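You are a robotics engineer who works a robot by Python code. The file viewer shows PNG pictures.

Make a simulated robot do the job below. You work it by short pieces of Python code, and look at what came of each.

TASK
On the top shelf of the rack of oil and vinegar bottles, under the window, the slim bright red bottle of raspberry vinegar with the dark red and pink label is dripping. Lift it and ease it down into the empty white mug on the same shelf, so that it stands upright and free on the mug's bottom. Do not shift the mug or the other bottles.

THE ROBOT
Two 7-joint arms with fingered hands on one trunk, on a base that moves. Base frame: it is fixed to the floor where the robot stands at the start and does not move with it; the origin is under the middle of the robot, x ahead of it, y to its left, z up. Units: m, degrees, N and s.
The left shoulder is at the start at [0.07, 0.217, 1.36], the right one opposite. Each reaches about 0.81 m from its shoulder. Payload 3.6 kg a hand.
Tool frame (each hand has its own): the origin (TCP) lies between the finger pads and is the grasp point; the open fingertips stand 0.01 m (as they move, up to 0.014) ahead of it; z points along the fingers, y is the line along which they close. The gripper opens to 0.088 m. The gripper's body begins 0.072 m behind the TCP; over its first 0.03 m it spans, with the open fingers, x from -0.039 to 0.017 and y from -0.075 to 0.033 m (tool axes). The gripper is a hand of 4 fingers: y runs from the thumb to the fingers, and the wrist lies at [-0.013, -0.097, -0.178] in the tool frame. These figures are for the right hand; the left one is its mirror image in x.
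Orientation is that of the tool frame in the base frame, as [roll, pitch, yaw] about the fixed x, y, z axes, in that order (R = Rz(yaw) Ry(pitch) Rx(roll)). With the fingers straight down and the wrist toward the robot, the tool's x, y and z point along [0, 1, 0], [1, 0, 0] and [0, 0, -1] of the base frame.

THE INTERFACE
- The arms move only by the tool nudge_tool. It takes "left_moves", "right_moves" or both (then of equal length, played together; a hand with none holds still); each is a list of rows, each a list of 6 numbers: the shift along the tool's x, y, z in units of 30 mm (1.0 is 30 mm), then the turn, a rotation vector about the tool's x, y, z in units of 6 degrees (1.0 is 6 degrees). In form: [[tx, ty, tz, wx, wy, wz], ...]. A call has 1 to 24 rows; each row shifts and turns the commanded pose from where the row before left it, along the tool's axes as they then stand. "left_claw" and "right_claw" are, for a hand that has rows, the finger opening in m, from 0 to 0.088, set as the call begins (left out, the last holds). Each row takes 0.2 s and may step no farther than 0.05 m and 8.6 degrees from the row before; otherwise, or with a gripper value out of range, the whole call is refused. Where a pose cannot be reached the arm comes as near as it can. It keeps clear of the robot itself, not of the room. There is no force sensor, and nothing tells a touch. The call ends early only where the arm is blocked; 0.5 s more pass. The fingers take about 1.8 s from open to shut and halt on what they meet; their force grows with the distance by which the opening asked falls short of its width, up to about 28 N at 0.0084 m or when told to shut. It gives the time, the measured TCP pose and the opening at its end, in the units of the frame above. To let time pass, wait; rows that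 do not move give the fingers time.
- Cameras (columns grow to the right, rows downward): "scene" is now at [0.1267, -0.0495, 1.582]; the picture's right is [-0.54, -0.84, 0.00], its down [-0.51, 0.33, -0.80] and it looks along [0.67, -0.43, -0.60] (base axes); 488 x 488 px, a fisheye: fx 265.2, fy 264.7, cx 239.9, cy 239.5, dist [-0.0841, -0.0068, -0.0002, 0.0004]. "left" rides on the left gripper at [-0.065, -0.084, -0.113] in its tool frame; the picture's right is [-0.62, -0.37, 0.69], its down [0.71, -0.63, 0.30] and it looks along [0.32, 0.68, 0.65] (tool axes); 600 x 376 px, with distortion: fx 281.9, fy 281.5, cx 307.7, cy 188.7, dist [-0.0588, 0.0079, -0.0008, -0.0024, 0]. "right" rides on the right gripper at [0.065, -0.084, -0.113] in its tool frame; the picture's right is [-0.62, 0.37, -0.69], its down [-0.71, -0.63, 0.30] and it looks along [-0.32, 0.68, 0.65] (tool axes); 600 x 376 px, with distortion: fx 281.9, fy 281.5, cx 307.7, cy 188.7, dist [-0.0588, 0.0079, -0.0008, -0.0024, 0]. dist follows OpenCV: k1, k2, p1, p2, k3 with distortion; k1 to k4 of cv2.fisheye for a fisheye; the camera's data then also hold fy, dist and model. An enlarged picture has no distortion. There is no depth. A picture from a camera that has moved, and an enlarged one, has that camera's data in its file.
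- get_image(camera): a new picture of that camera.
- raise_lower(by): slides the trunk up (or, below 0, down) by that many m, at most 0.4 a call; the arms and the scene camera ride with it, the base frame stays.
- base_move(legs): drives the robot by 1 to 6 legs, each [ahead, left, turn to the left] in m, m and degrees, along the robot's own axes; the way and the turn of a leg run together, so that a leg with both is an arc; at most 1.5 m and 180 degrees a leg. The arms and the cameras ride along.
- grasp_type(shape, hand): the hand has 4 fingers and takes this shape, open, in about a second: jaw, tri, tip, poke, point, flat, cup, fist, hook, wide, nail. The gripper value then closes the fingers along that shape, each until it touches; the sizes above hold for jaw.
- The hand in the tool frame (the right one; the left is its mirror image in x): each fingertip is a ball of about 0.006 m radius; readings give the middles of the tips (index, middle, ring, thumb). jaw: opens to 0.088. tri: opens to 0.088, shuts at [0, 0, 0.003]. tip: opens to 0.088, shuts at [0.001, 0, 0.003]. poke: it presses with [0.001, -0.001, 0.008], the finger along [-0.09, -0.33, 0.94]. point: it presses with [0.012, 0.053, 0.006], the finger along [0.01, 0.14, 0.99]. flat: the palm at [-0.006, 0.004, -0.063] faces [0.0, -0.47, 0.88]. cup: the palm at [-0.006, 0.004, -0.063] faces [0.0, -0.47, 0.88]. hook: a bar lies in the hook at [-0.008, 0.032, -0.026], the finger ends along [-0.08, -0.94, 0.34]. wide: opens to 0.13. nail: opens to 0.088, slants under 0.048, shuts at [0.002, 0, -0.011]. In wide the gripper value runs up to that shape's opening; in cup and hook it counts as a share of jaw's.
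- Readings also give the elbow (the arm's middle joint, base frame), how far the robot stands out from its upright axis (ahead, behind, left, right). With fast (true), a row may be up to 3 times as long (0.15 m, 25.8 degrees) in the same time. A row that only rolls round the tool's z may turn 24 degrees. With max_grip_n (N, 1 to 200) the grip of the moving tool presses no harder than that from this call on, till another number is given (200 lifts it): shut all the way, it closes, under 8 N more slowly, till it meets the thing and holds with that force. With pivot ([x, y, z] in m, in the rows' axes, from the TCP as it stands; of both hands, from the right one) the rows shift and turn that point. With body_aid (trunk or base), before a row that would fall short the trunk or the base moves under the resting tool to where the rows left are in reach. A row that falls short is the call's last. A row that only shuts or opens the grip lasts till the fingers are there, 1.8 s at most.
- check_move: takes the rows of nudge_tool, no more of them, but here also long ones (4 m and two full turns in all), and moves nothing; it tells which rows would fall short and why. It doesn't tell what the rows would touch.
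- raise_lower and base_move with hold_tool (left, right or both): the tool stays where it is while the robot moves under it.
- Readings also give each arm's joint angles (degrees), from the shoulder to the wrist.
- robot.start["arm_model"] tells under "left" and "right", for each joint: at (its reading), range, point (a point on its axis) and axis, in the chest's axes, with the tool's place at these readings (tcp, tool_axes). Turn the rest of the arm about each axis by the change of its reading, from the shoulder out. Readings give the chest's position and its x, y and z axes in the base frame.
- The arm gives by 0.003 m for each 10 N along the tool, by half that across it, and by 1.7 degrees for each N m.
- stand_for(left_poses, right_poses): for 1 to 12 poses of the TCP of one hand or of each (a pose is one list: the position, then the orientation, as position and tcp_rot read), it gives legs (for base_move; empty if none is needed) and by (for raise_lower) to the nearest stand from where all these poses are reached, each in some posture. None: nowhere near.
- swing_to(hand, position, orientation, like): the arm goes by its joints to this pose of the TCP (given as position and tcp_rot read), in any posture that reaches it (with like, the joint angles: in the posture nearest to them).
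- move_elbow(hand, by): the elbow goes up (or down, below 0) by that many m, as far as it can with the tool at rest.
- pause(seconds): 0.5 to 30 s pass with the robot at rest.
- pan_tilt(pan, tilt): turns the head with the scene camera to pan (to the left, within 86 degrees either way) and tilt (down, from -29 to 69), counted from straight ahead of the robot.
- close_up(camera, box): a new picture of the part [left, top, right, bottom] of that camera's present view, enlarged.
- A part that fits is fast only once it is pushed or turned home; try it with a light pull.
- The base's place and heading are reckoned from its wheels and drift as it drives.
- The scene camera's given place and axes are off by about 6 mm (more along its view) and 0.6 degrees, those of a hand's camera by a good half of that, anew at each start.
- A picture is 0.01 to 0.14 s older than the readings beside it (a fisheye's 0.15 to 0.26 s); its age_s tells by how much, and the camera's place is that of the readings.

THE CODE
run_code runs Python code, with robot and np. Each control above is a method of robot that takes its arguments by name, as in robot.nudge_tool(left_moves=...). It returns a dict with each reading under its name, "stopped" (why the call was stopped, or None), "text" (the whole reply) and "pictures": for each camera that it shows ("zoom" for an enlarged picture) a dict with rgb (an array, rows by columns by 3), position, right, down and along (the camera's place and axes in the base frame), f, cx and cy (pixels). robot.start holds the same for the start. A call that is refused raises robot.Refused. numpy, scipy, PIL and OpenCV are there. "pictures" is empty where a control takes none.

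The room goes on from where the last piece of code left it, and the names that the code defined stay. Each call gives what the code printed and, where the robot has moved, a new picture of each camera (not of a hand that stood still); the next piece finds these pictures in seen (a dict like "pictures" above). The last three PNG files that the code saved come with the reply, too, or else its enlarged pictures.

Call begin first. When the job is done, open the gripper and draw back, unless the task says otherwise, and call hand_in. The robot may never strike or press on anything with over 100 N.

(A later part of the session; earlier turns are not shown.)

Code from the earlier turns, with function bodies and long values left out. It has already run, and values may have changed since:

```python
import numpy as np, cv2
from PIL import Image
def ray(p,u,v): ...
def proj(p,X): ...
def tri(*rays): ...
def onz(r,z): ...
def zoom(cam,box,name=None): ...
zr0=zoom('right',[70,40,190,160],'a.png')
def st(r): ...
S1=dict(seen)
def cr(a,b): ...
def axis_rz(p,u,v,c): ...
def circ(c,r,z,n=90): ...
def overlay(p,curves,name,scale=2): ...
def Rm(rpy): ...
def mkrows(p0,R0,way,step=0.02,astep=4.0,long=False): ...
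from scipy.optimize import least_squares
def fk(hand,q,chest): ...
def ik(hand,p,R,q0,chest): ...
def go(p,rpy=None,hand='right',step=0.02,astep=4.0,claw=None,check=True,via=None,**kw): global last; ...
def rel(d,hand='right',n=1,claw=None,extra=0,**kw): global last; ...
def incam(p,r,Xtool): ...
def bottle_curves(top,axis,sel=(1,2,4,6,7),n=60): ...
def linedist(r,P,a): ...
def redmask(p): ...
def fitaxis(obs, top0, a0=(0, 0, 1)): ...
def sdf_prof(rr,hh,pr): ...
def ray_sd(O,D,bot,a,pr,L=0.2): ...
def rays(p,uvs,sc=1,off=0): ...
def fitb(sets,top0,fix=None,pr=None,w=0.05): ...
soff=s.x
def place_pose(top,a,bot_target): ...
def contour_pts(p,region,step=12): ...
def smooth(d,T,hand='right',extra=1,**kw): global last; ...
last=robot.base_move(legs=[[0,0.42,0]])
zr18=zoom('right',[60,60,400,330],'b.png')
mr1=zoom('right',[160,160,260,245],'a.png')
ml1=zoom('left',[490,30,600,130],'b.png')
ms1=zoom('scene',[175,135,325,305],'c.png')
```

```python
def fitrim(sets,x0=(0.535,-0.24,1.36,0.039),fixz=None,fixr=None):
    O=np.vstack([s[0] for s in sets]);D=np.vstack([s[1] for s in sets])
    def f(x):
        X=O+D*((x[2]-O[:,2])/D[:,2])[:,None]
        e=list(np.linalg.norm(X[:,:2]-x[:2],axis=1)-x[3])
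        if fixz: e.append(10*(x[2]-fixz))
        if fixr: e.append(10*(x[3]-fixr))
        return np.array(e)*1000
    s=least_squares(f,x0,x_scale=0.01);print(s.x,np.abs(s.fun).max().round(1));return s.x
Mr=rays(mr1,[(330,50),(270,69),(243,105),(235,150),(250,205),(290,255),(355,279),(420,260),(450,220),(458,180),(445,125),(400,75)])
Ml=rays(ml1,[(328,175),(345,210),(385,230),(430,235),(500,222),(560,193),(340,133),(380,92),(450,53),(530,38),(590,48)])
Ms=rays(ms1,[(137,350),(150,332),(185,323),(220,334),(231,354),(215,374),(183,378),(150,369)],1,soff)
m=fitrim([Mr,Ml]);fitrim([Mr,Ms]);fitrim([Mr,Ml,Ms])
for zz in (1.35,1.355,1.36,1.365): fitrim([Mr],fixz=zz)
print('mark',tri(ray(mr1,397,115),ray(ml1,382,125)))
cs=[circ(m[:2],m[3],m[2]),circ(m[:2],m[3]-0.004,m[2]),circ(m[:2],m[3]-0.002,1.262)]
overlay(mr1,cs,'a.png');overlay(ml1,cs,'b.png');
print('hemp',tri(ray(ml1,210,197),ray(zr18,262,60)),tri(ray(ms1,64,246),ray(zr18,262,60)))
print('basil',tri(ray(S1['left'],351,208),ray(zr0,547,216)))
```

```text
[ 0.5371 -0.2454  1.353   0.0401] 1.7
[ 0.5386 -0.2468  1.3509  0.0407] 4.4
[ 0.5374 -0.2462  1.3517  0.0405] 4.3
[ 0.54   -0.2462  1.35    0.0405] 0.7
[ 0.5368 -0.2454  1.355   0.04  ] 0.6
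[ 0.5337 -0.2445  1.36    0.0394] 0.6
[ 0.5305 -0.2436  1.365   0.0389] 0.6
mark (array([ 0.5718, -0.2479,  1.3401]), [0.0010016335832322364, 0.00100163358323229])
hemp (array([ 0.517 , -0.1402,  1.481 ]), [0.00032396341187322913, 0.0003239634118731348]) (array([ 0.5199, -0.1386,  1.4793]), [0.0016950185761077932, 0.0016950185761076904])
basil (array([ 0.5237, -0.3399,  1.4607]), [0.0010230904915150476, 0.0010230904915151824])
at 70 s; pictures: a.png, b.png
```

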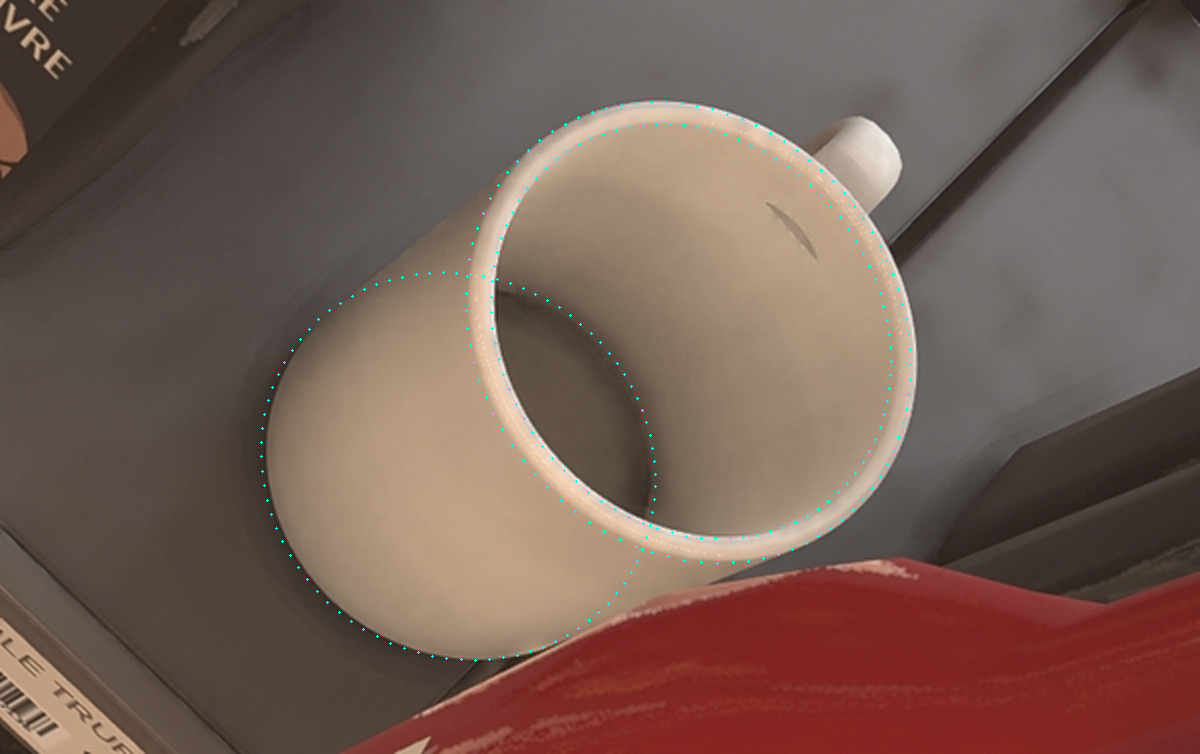

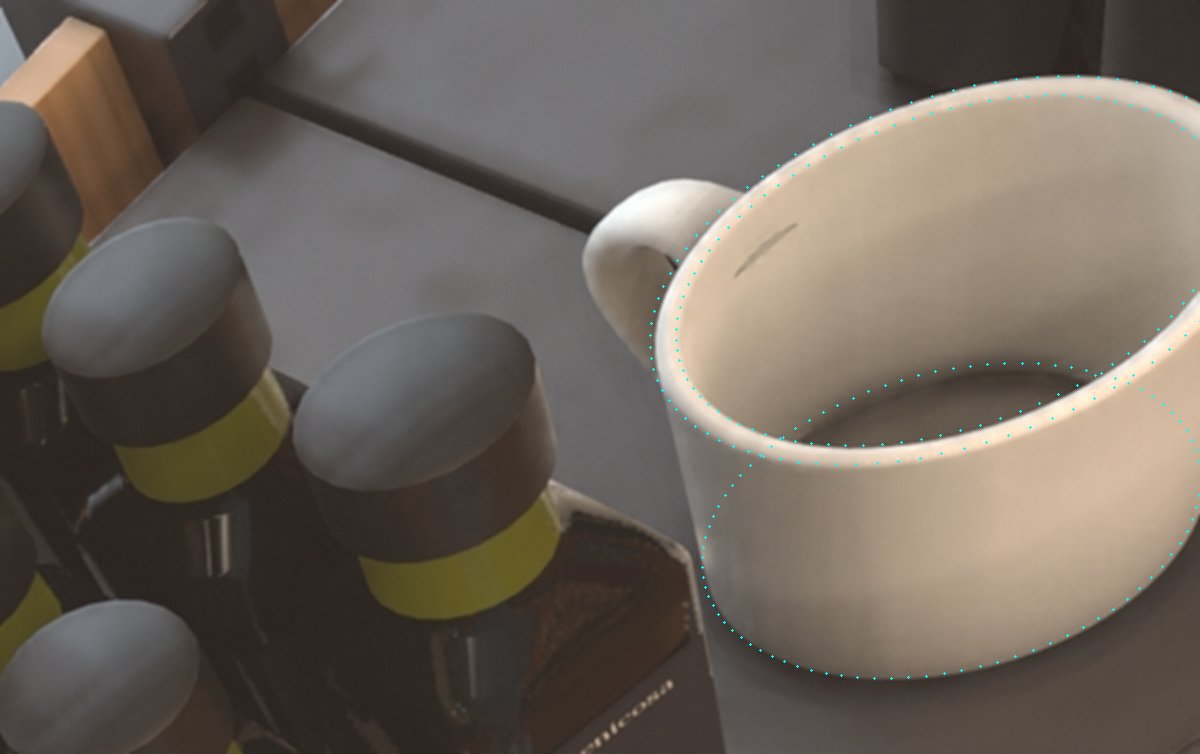

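```python
P=np.array(last['right_position'])
smooth(np.array([0.537,-0.2454,1.585])-P,3.6)
last=robot.pause(seconds=1.5);print(last['right_position'],last['right_tcp_rot'],last['right_fingertips'])
mr2=zoom('right',[90,180,350,350],'a.png')
ml2=zoom('left',[480,0,600,130],'b.png')
ms2=zoom('scene',[175,155,295,305],'c.png')
```

```text
None 74.1 [0.5368, -0.2472, 1.5832] [179.9, 0.0, 90.2] 0.0164 [[0.0064, 0.0133, 0.0029], [-0.0081, 0.0145, 0.0042], [-0.0203, -0.0039, -0.0552], [0.0012, -0.0157, 0.0035]] [-15.6, 136.5, 35.8, 76.9, 122.9, -73.1, 15.4]
[0.5367, -0.2471, 1.5832] [179.9, 0.0, 90.2] [[0.0081, 0.0128, 0.0025], [-0.0081, 0.0145, 0.0042], [-0.0203, -0.0039, -0.0552], [0.0002, -0.0162, 0.003]]
at 76 s; pictures: scene, right, a.png, b.png, c.png
```

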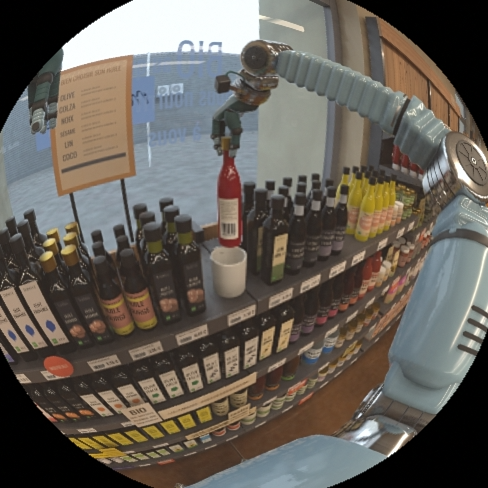

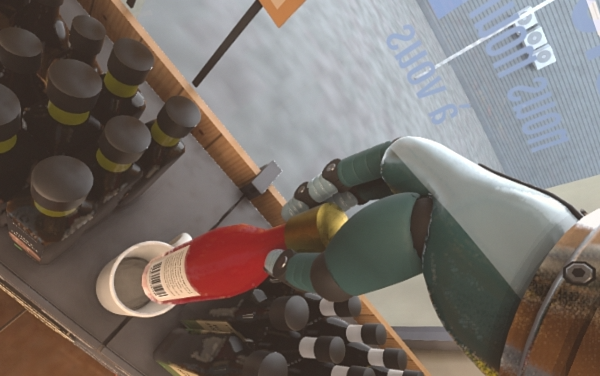

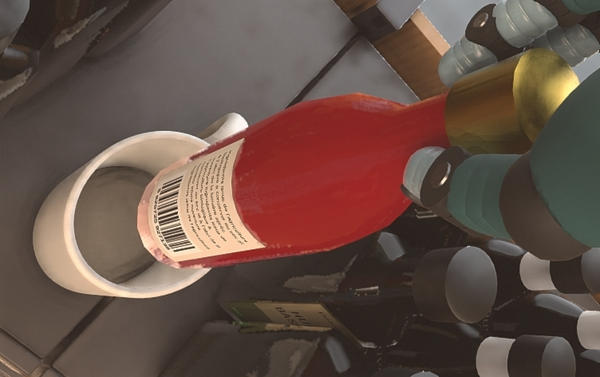

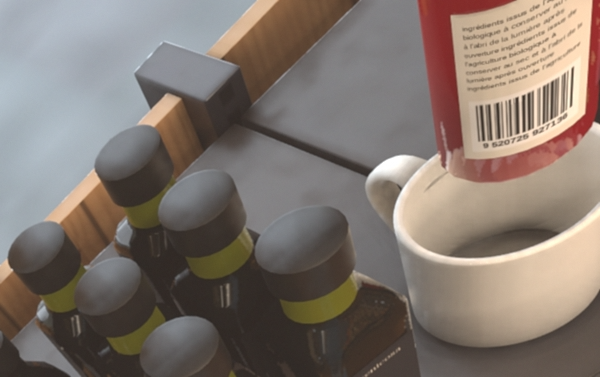

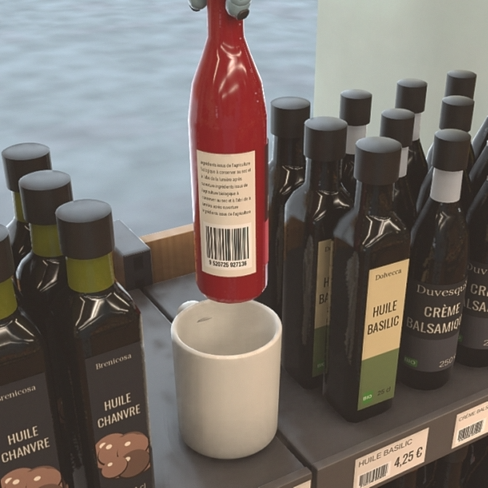

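```python
Mr2=rays(mr2,[(160,131),(110,146),(80,175),(64,220),(75,260),(105,286),(145,298),(185,288),(195,137)])
m2=fitrim([Mr,Mr2]);fitrim([Mr2],fixz=1.354)
# scene offset from the rim
Ms2=rays(ms2,[(171,328),(185,309),(270,309),(282,330),(268,350),(228,360),(188,350)])
def f(o):
    O,D=Ms2;O=O+o;X=O+D*((m2[2]-O[:,2])/D[:,2])[:,None]
    return np.r_[np.linalg.norm(X[:,:2]-m2[:2],axis=1)-m2[3],0.1*o]*1000
soff2=least_squares(f,[0,0,0],x_scale=.01).x;print(soff2)
b_r=rays(mr2,[(137,218),(146,187),(165,168),(145,248),(175,267),(215,267),(270,259),(340,244),(390,222),(250,125),(300,102),(358,93),(408,104),(480,69),(537,48)])
b_s=rays(ms2,[(189,130),(192,200),(196,280),(266,125),(267,200),(268,280),(232,303),(210,299),(255,298),(207,40),(245,40)],1,soff2)
b_l=rays(ml2,[(419,15),(430,90),(440,160),(460,178),(490,183),(540,170),(580,142),(597,112)])
tb,ab=fitb([b_r],[0.537,-0.247,1.611])
tb,ab=fitb([b_r,b_s],[0.537,-0.247,1.611])
tb,ab=fitb([b_r,b_s,b_l],[0.537,-0.247,1.611])
C=bottle_curves(tb,ab)+[circ(m2[:2],m2[3],m2[2])]
overlay(mr2,C,'a.png');overlay(ms2,[k-soff2 for k in C],'b.png');overlay(ml2,C,'c.png');
```

```text
[ 0.5342 -0.2447  1.359   0.0394] 1.2
[ 0.5354 -0.2457  1.354   0.0399] 1.1
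[ 0.0018 -0.0092  0.0033]
top [ 0.5393 -0.2493  1.6124] tilt deg [1.1627 0.6296] bottom [ 0.5348 -0.2517  1.3884] res [-0.1  0.1 -0.1  0.2 -0.3  0.4  0.3 -1.   0.3  0.2 -0.1  0.4 -0.3  0.1
 -0.2  0.1 -0.1  0.1]
top [ 0.5384 -0.2493  1.6137] tilt deg [0.8757 0.4631] bottom [ 0.535  -0.2511  1.3897] res [-0.1 -0.2 -0.7  0.4  0.1  0.8  0.4 -1.2 -0.  -0.1 -0.2  0.3 -0.3  0.5
  0.2 -0.9 -0.1  0.6 -0.8 -0.8 -0.8 -0.2  0.1 -0.2 -1.3  0.5  0.1 -0.1
  0.1]
top [ 0.5385 -0.2495  1.6132] tilt deg [0.7861 0.3245] bottom [ 0.5354 -0.2508  1.3892] res [-0.1 -0.5 -1.1  0.6  0.6  1.3  0.7 -1.   0.2 -0.3 -0.3  0.3 -0.3  0.6
  0.4 -1.1 -0.4  0.1 -0.7 -0.5 -0.3 -0.5 -0.3 -0.3 -1.1  0.7  1.   0.6
  0.3  0.3  0.9  0.4 -0.6 -1.   0.1 -0.1  0.1]
at 76 s; pictures: a.png, b.png, c.png
```

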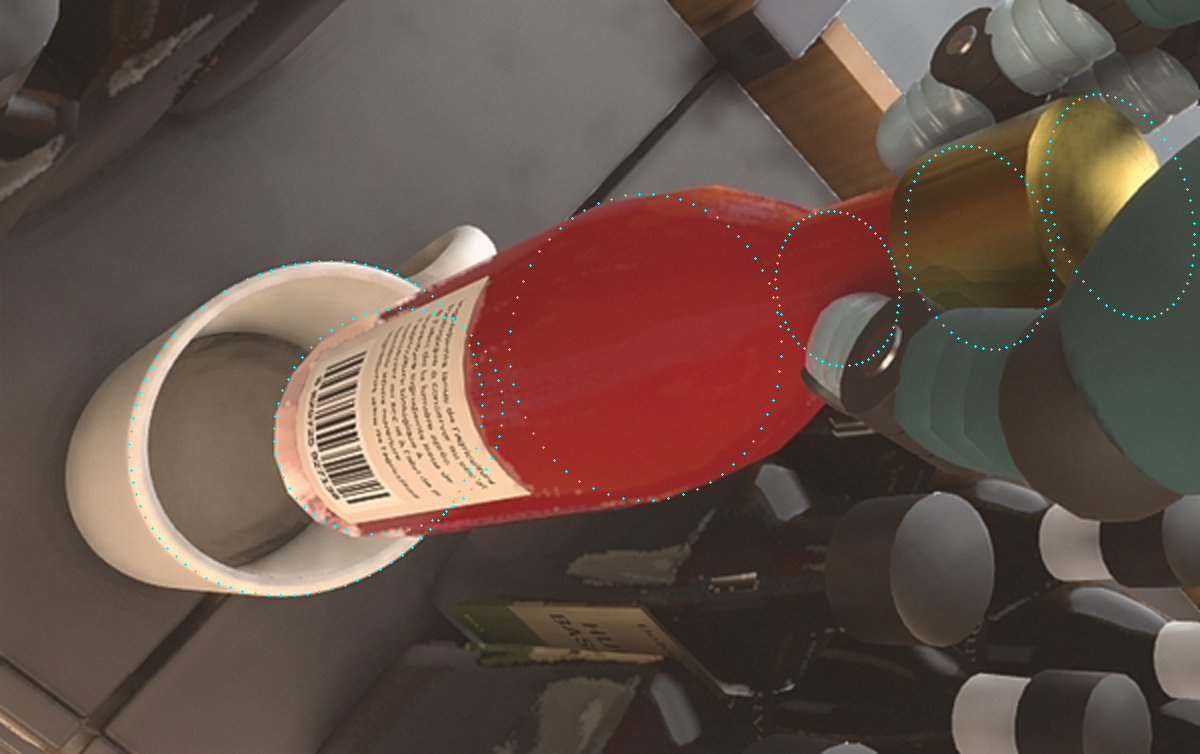

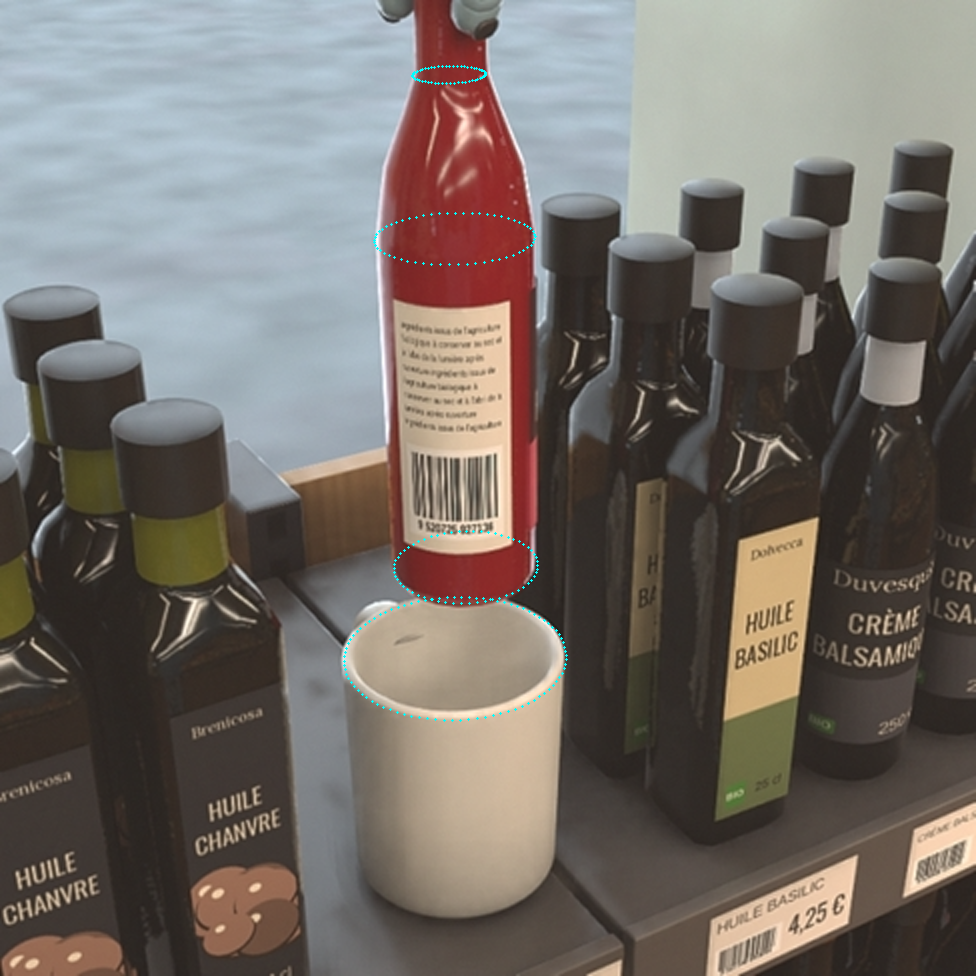

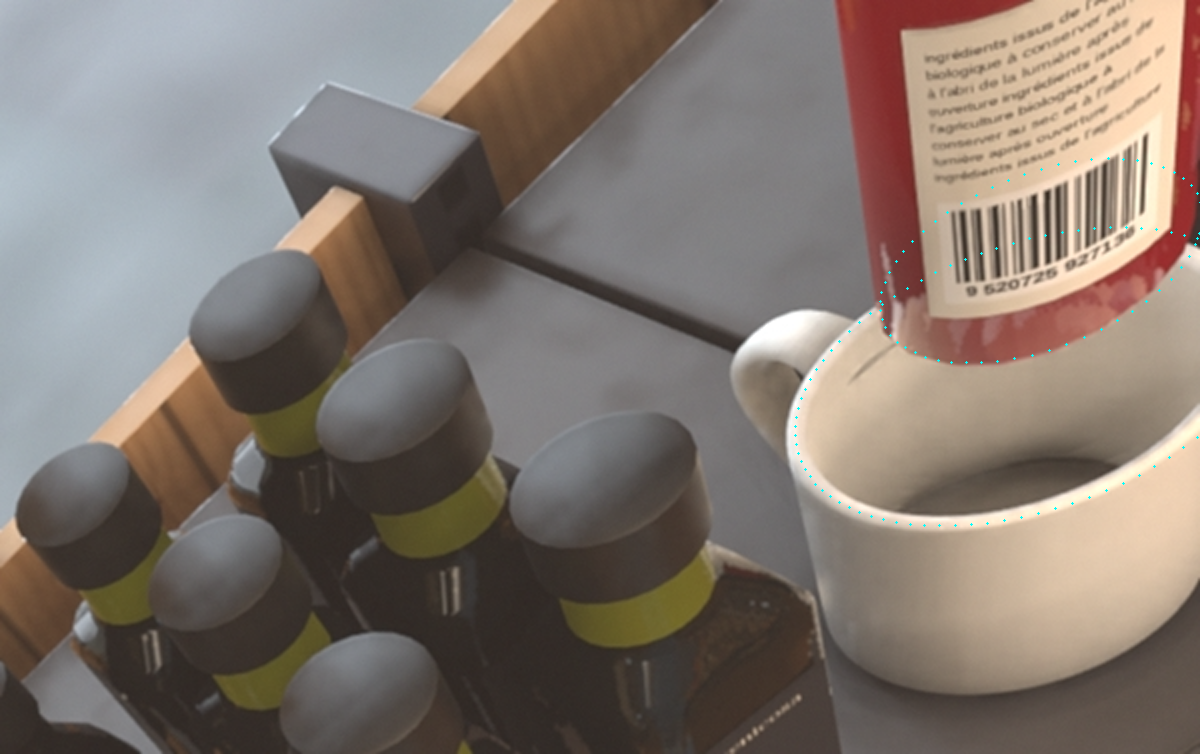

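```python
smooth([0,0.005,-0.015],1.6)
smooth([0,0,-0.024],1.6,extra=3)
mr3=zoom('right',[90,200,250,350],'a.png')
ml3=zoom('left',[500,20,600,130],'b.png')
ms3=zoom('scene',[195,215,265,305],'c.png')
```

```text
None 77.5 [0.5375, -0.2438, 1.5682] [179.9, 0.0, 90.2] 0.016 [[0.0081, 0.0128, 0.0025], [-0.0081, 0.0145, 0.0042], [-0.0203, -0.0039, -0.0552], [0.0002, -0.0162, 0.003]] [-15.1, 135.4, 35.0, 80.3, 121.8, -71.2, 17.3]
None 79.8 [0.5379, -0.2411, 1.5454] [179.9, 0.0, 90.2] 0.0157 [[0.0067, 0.013, 0.004], [-0.0081, 0.0145, 0.0042], [-0.0203, -0.0039, -0.0552], [0.0002, -0.0162, 0.003]] [-14.6, 133.2, 33.4, 84.9, 119.6, -68.5, 19.3]
at 80 s; pictures: scene, right, a.png, b.png, c.png
```

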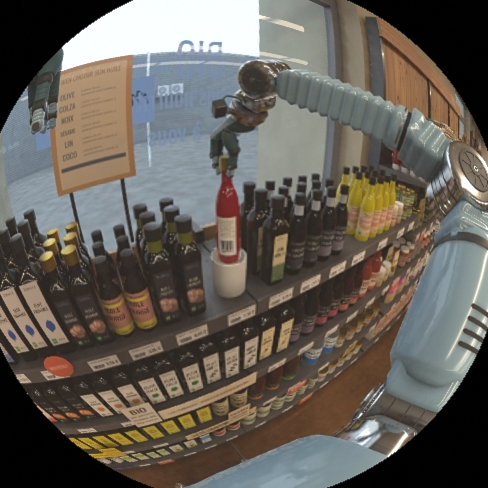

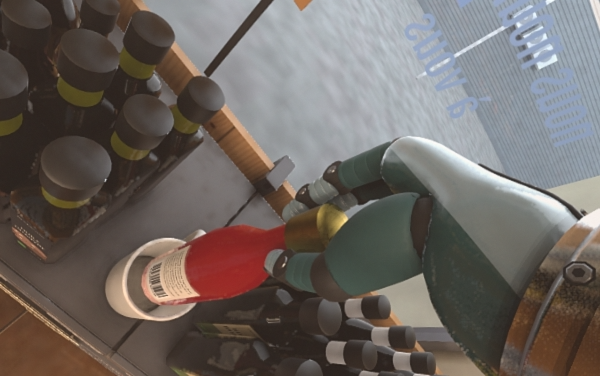

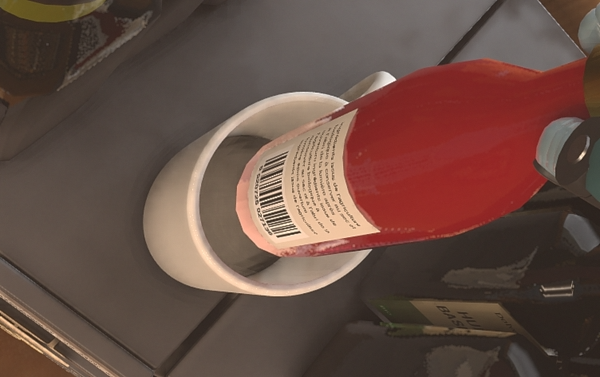

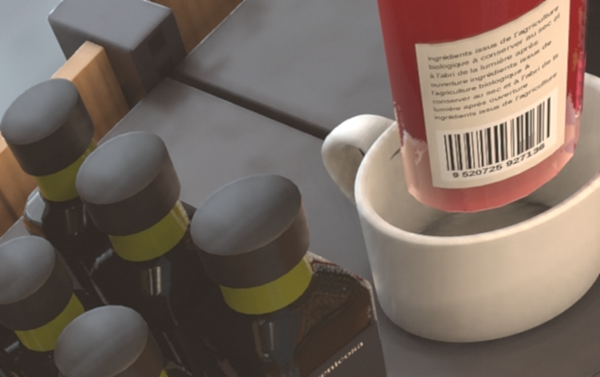

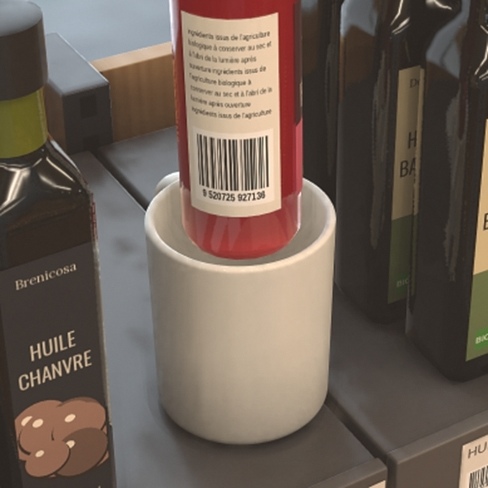

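```python
smooth([-0.001,-0.001,1.474-last['right_position'][2]],3.6,extra=2)
mr4=zoom('right',[100,170,370,340],'a.png')
ms4=zoom('scene',[180,170,280,305],'c.png')
ml4=zoom('left',[500,20,600,130],'b.png')
```

```text
None 83.9 [0.5354, -0.2435, 1.4735] [179.9, 0.0, 90.2] 0.0157 [[0.0067, 0.013, 0.004], [-0.0081, 0.0145, 0.0042], [-0.0203, -0.0039, -0.0552], [0.0002, -0.0162, 0.003]] [-13.5, 127.1, 27.8, 96.8, 112.2, -60.6, 25.2]
at 84 s; pictures: scene, right, a.png, c.png, b.png
```

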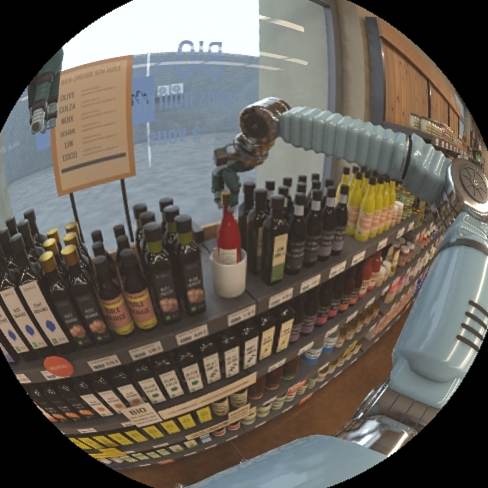

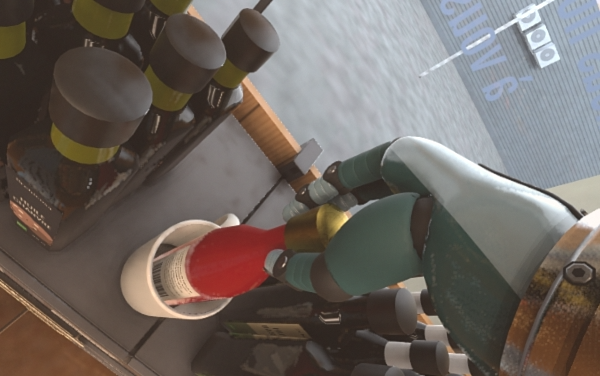

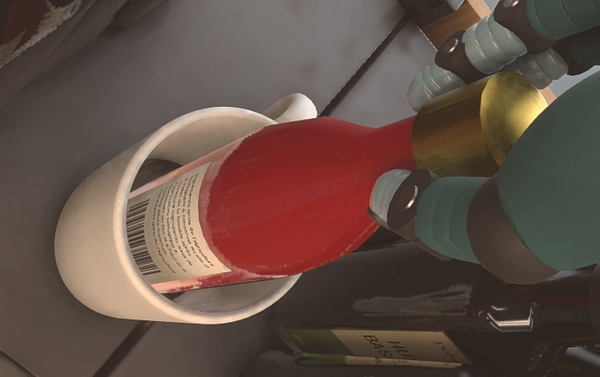

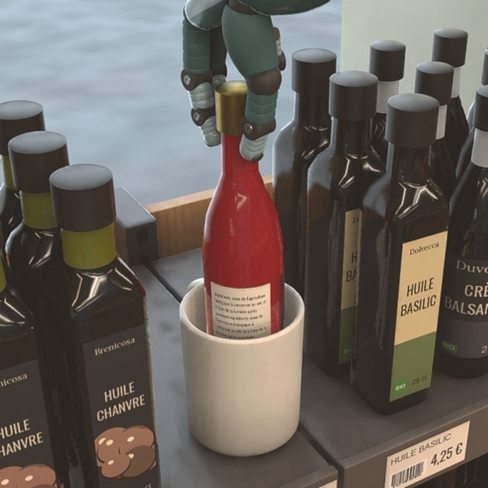

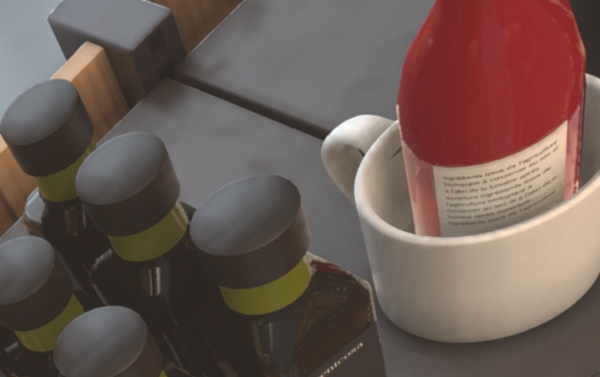

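```python
def track(ref,cur,box):
    x0,y0,x1,y1=box
    g=lambda p:cv2.cvtColor(np.ascontiguousarray(p['rgb']),cv2.COLOR_RGB2GRAY).astype(np.float32)
    T=g(ref)[y0:y1,x0:x1];M=cv2.matchTemplate(g(cur),T,cv2.TM_CCOEFF_NORMED)
    _,v,_,(x,y)=cv2.minMaxLoc(M)
    def sub(a,b,c): return 0.5*(a-c)/(a-2*b+c)
    return np.array([x-x0+sub(*M[y,x-1:x+2]),y-y0+sub(*M[y-1:y+2,x])]),round(v,2)
prev=np.zeros(2);small=0
for i in range(8):
    rel([0,0,-0.002],n=1,extra=2)
    cur=zoom('left',[500,20,600,130])
    a,va=track(ml4,cur,(420,120,560,190));b,vb=track(ml4,cur,(315,110,385,230))
    d=a-b;print('   label',d.round(1),'step',(d-prev).round(1),va,vb)
    small=small+1 if (d-prev)[1]<0.9 else 0
    prev=d
    if small>=2 or last['right_position'][2]<1.4585: break
Image.fromarray(cur['rgb']).save('b.png')
mr5=zoom('right',[100,170,370,340],'a.png')
```

```text
None [0.5371, -0.2445, 1.4724] [179.9, 0.0, 90.2] 0.0157 [[0.0056, 0.0143, 0.0043], [-0.0087, 0.0136, 0.0029], [-0.0203, -0.0039, -0.0552], [-0.002, -0.0169, 0.003]]
   label [2.3 0.2] step [2.3 0.2] 0.99 1.0
None [0.5359, -0.2446, 1.4697] [179.9, 0.0, 90.2] 0.0157 [[0.0056, 0.0143, 0.0043], [-0.0087, 0.0136, 0.0029], [-0.0203, -0.0039, -0.0552], [-0.002, -0.0169, 0.003]]
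   label [1.2 3.1] step [-1.1  3. ] 0.99 1.0
None [0.5347, -0.2432, 1.468] [179.9, 0.0, 90.2] 0.0157 [[0.0056, 0.0143, 0.0043], [-0.0087, 0.0136, 0.0029], [-0.0203, -0.0039, -0.0552], [-0.002, -0.0169, 0.003]]
   label [-1.6 10. ] step [-2.8  6.9] 0.99 1.0
None [0.5353, -0.2432, 1.4655] [179.9, 0.0, 90.2] 0.0157 [[0.0056, 0.0143, 0.0043], [-0.0087, 0.0136, 0.0029], [-0.0203, -0.0039, -0.0552], [-0.002, -0.0169, 0.003]]
   label [-0.2 12.1] step [1.4 2.1] 0.98 1.0
None [0.536, -0.2434, 1.4646] [179.9, 0.0, 90.2] 0.0157 [[0.0056, 0.0143, 0.0043], [-0.0087, 0.0136, 0.0029], [-0.0203, -0.0039, -0.0552], [-0.002, -0.0169, 0.003]]
   label [-2.1 13. ] step [-1.9  0.9] 0.98 1.0
None [0.5357, -0.2445, 1.4638] [179.9, 0.1, 90.2] 0.0157 [[0.0056, 0.0143, 0.0043], [-0.0071, 0.0139, 0.0035], [-0.0203, -0.0039, -0.0552], [-0.0006, -0.017, 0.0027]]
   label [-1.7 13.6] step [0.4 0.7] 0.98 0.99
None [0.5347, -0.2433, 1.4639] [179.7, 0.0, 90.2] 0.0155 [[0.0065, 0.0128, 0.0036], [-0.0071, 0.0139, 0.0035], [-0.0203, -0.0039, -0.0552], [-0.0006, -0.017, 0.0027]]
   label [-0.2 13.2] step [ 1.4 -0.4] 0.98 0.99
at 90 s; pictures: scene, right, b.png, a.png
```

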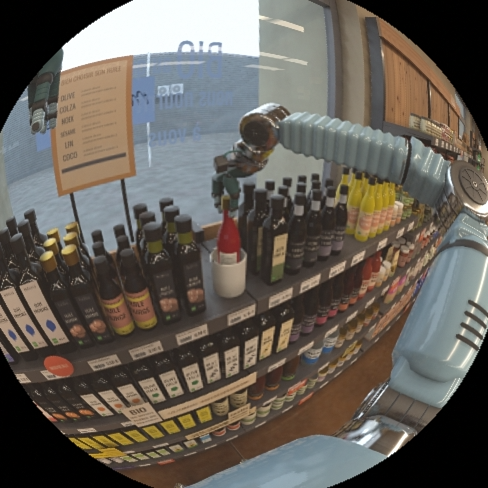

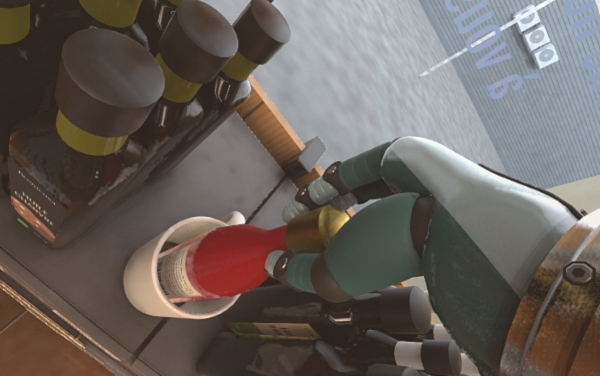

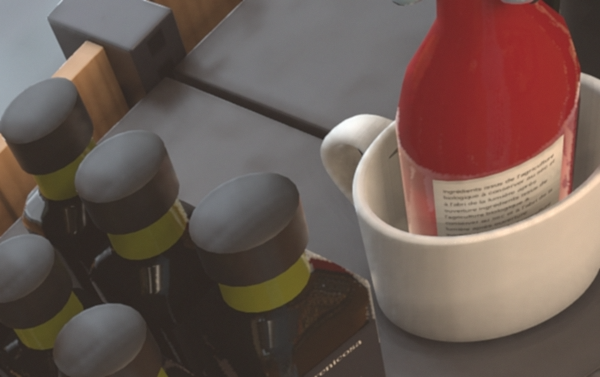

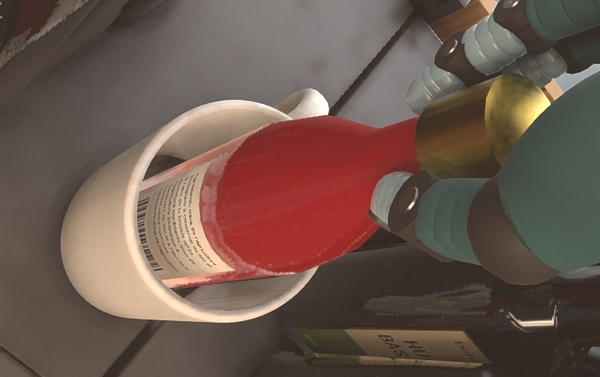

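```python
rel([0,0,0.001],n=1,extra=3,max_grip_n=3)
rel([0,0,0],n=1,claw=0.03,extra=4)
rel([0,0,0],n=1,claw=0.065,extra=6)
cur=zoom('left',[500,20,600,130],'b.png')
print(track(ml4,cur,(420,120,560,190)),track(ml4,cur,(315,110,385,230)))
mr6=zoom('right',[100,170,370,340],'a.png')
ms6=zoom('scene',[180,170,280,305],'c.png')
```

```text
None [0.5341, -0.2418, 1.4627] [179.9, 0.1, 90.2] 0.0181 [[0.0071, 0.0139, 0.0033], [-0.0071, 0.0139, 0.0035], [-0.0205, -0.0051, -0.0531], [0.0, -0.0184, 0.003]]
None [0.5373, -0.2436, 1.4605] [179.9, 0.0, 90.2] 0.0289 [[0.0075, 0.0194, 0.0031], [-0.0068, 0.0215, 0.004], [-0.0211, -0.0067, -0.0468], [0.0001, -0.0221, 0.0031]]
None [0.5374, -0.2436, 1.4605] [179.9, 0.1, 90.2] 0.0665 [[0.0077, 0.0379, 0.0032], [-0.007, 0.0372, 0.0038], [-0.0211, -0.0067, -0.0468], [0.0, -0.039, 0.0033]]
(array([-3.9065, 17.1255], dtype=float32), 0.98) (array([-0.7726,  0.8686], dtype=float32), 0.99)
at 96 s; pictures: scene, right, b.png, a.png, c.png
```

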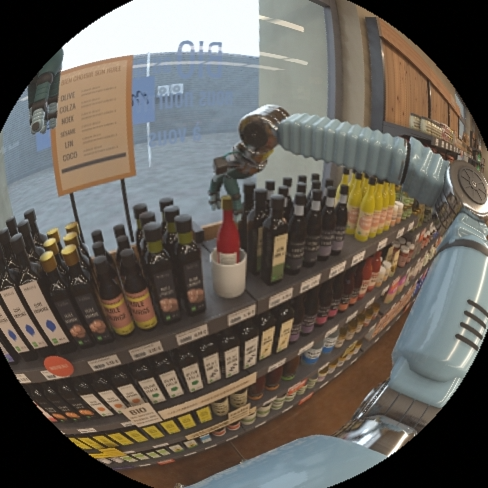

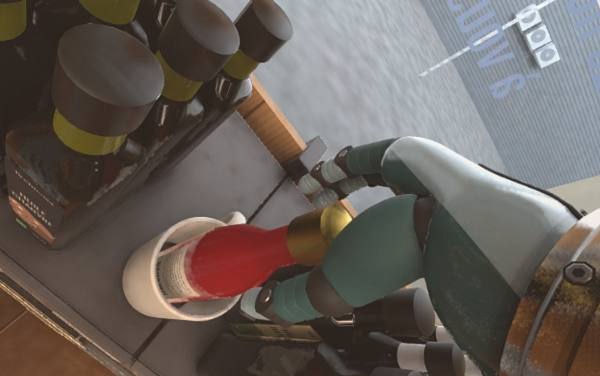

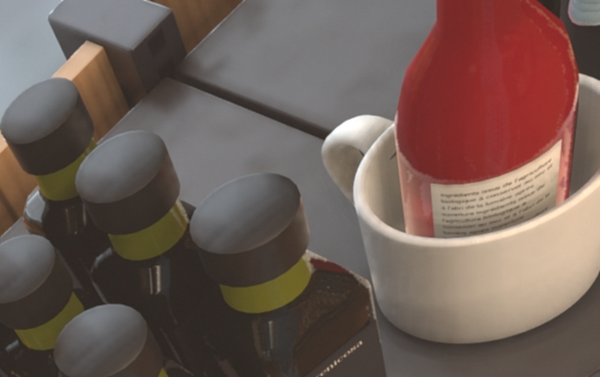

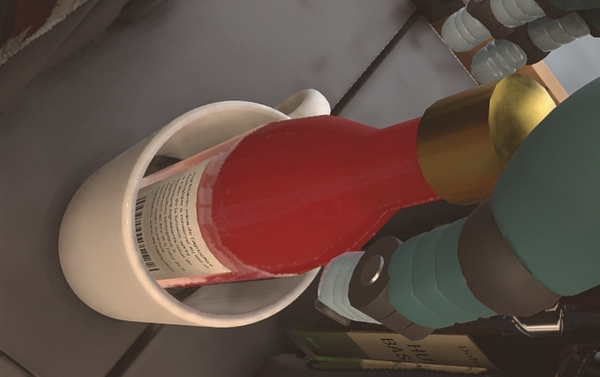

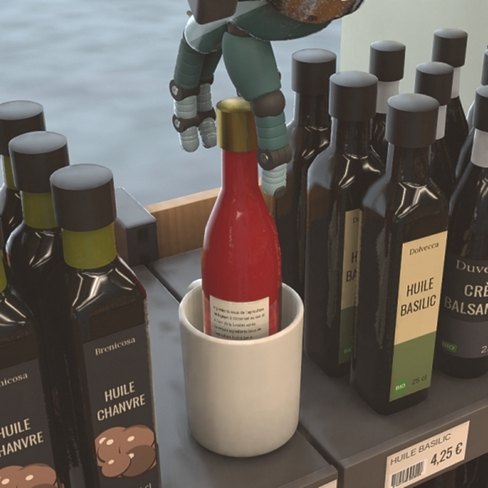

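```python
smooth([0,0,0.11],2.6)
fr1=zoom('right',[70,190,290,340],'a.png')
smooth([-0.15,0,0.03],2.4)
last=robot.pause(seconds=2)
fr2=zoom('right',[150,130,330,270],'b.png')
fs2=zoom('scene',[175,155,295,305],'c.png')
fl2=zoom('left',[500,20,600,130])
print(track(ml4,fl2,(420,120,560,190)),track(ml4,fl2,(315,110,385,230)))
```

```text
None 98.5 [0.5366, -0.2447, 1.5706] [179.9, 0.1, 90.2] 0.0665 [[0.0077, 0.0379, 0.0032], [-0.007, 0.0372, 0.0038], [-0.0211, -0.0067, -0.0468], [0.0, -0.039, 0.0033]] [-15.7, 135.0, 36.0, 79.9, 121.2, -71.9, 17.3]
None 101.3 [0.3861, -0.2445, 1.6003] [179.9, 0.1, 90.2] 0.0665 [[0.0077, 0.0379, 0.0032], [-0.007, 0.0372, 0.0038], [-0.0211, -0.0067, -0.0468], [0.0, -0.039, 0.0033]] [15.3, 120.1, 29.7, 103.0, 118.2, -88.3, 25.7]
(array([-3.8771, 17.1473], dtype=float32), 0.98) (array([-0.7346,  0.9102], dtype=float32), 0.98)
at 103 s; pictures: scene, right, a.png, b.png, c.png
```

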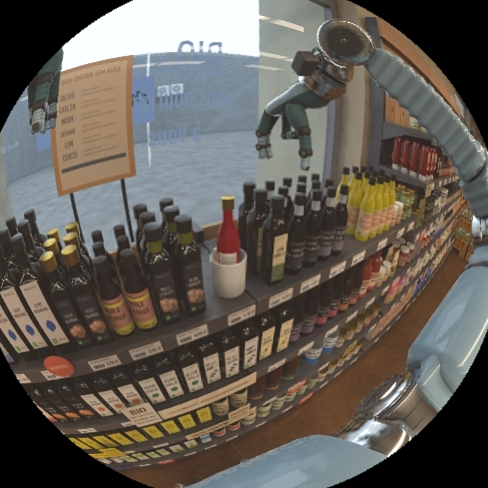

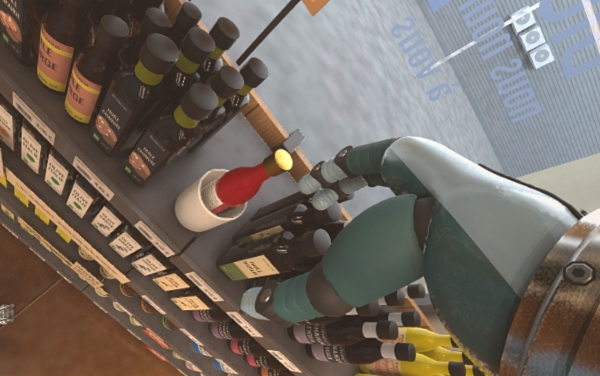

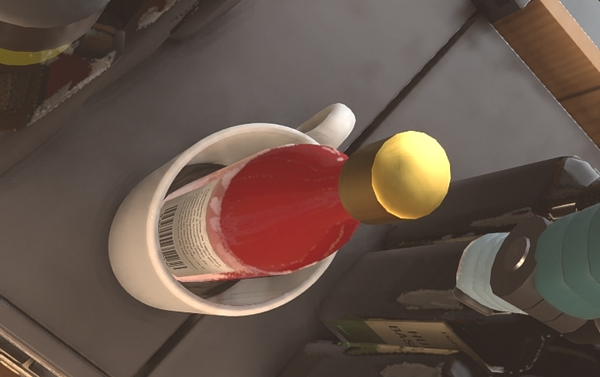

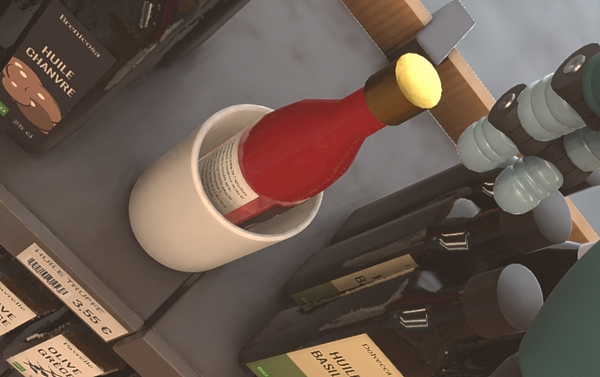

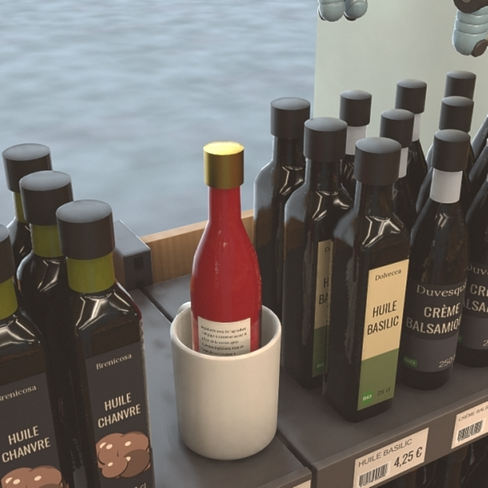

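```python
print('cap',tri(ray(fr1,411,175),ray(fr2,419,81)))
Mf=rays(fr2,[(243,104),(207,120),(193,160),(208,200),(235,229),(275,241),(305,228),(321,200)])
mf=fitrim([Mf],fixz=1.357)
fitrim([Mr],fixz=1.357)
f1=rays(fr1,[(180,191),(235,166),(275,149),(230,279),(290,272),(350,238),(412,131),(450,172),(412,219),(360,148),(370,224)])
f2=rays(fr2,[(205,156),(270,113),(305,99),(340,99),(300,202),(340,175),(366,137),(380,72),(408,53),(441,90),(400,124)])
tf,af=fitb([f1,f2],[0.535,-0.245,1.49])
for name,box in dict(mug=(170,360,285,462),hemp=(50,195,150,480),basil=(330,135,415,425)).items():
    print(name,track(ms2,fs2,box))
```

```text
cap (array([ 0.5335, -0.2431,  1.4926]), [0.0005856701613856459, 0.0005856701613855794])
[ 0.5351 -0.2432  1.357   0.0394] 1.3
[ 0.5356 -0.245   1.357   0.0398] 0.6
top [ 0.5343 -0.2431  1.4925] tilt deg [-0.4473  0.5701] bottom [ 0.536  -0.2454  1.2685] res [-0.4 -0.8 -0.9  0.1 -0.5 -0.1  0.1 -0.3  0.   0.4  0.   0.7 -0.4  1.
  0.1 -1.1 -0.2 -0.1 -1.1 -0.1  0.1  0.4 -0.   0.1  0.1]
mug (array([-0.709 ,  0.9103], dtype=float32), 1.0)
hemp (array([0.2975, 0.0491], dtype=float32), 0.99)
basil (array([-0.1908,  0.1735], dtype=float32), 0.99)
at 103 s; pictures: none, as the robot has not moved
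```

Request:
hand_in()

```text
Handed in.
```

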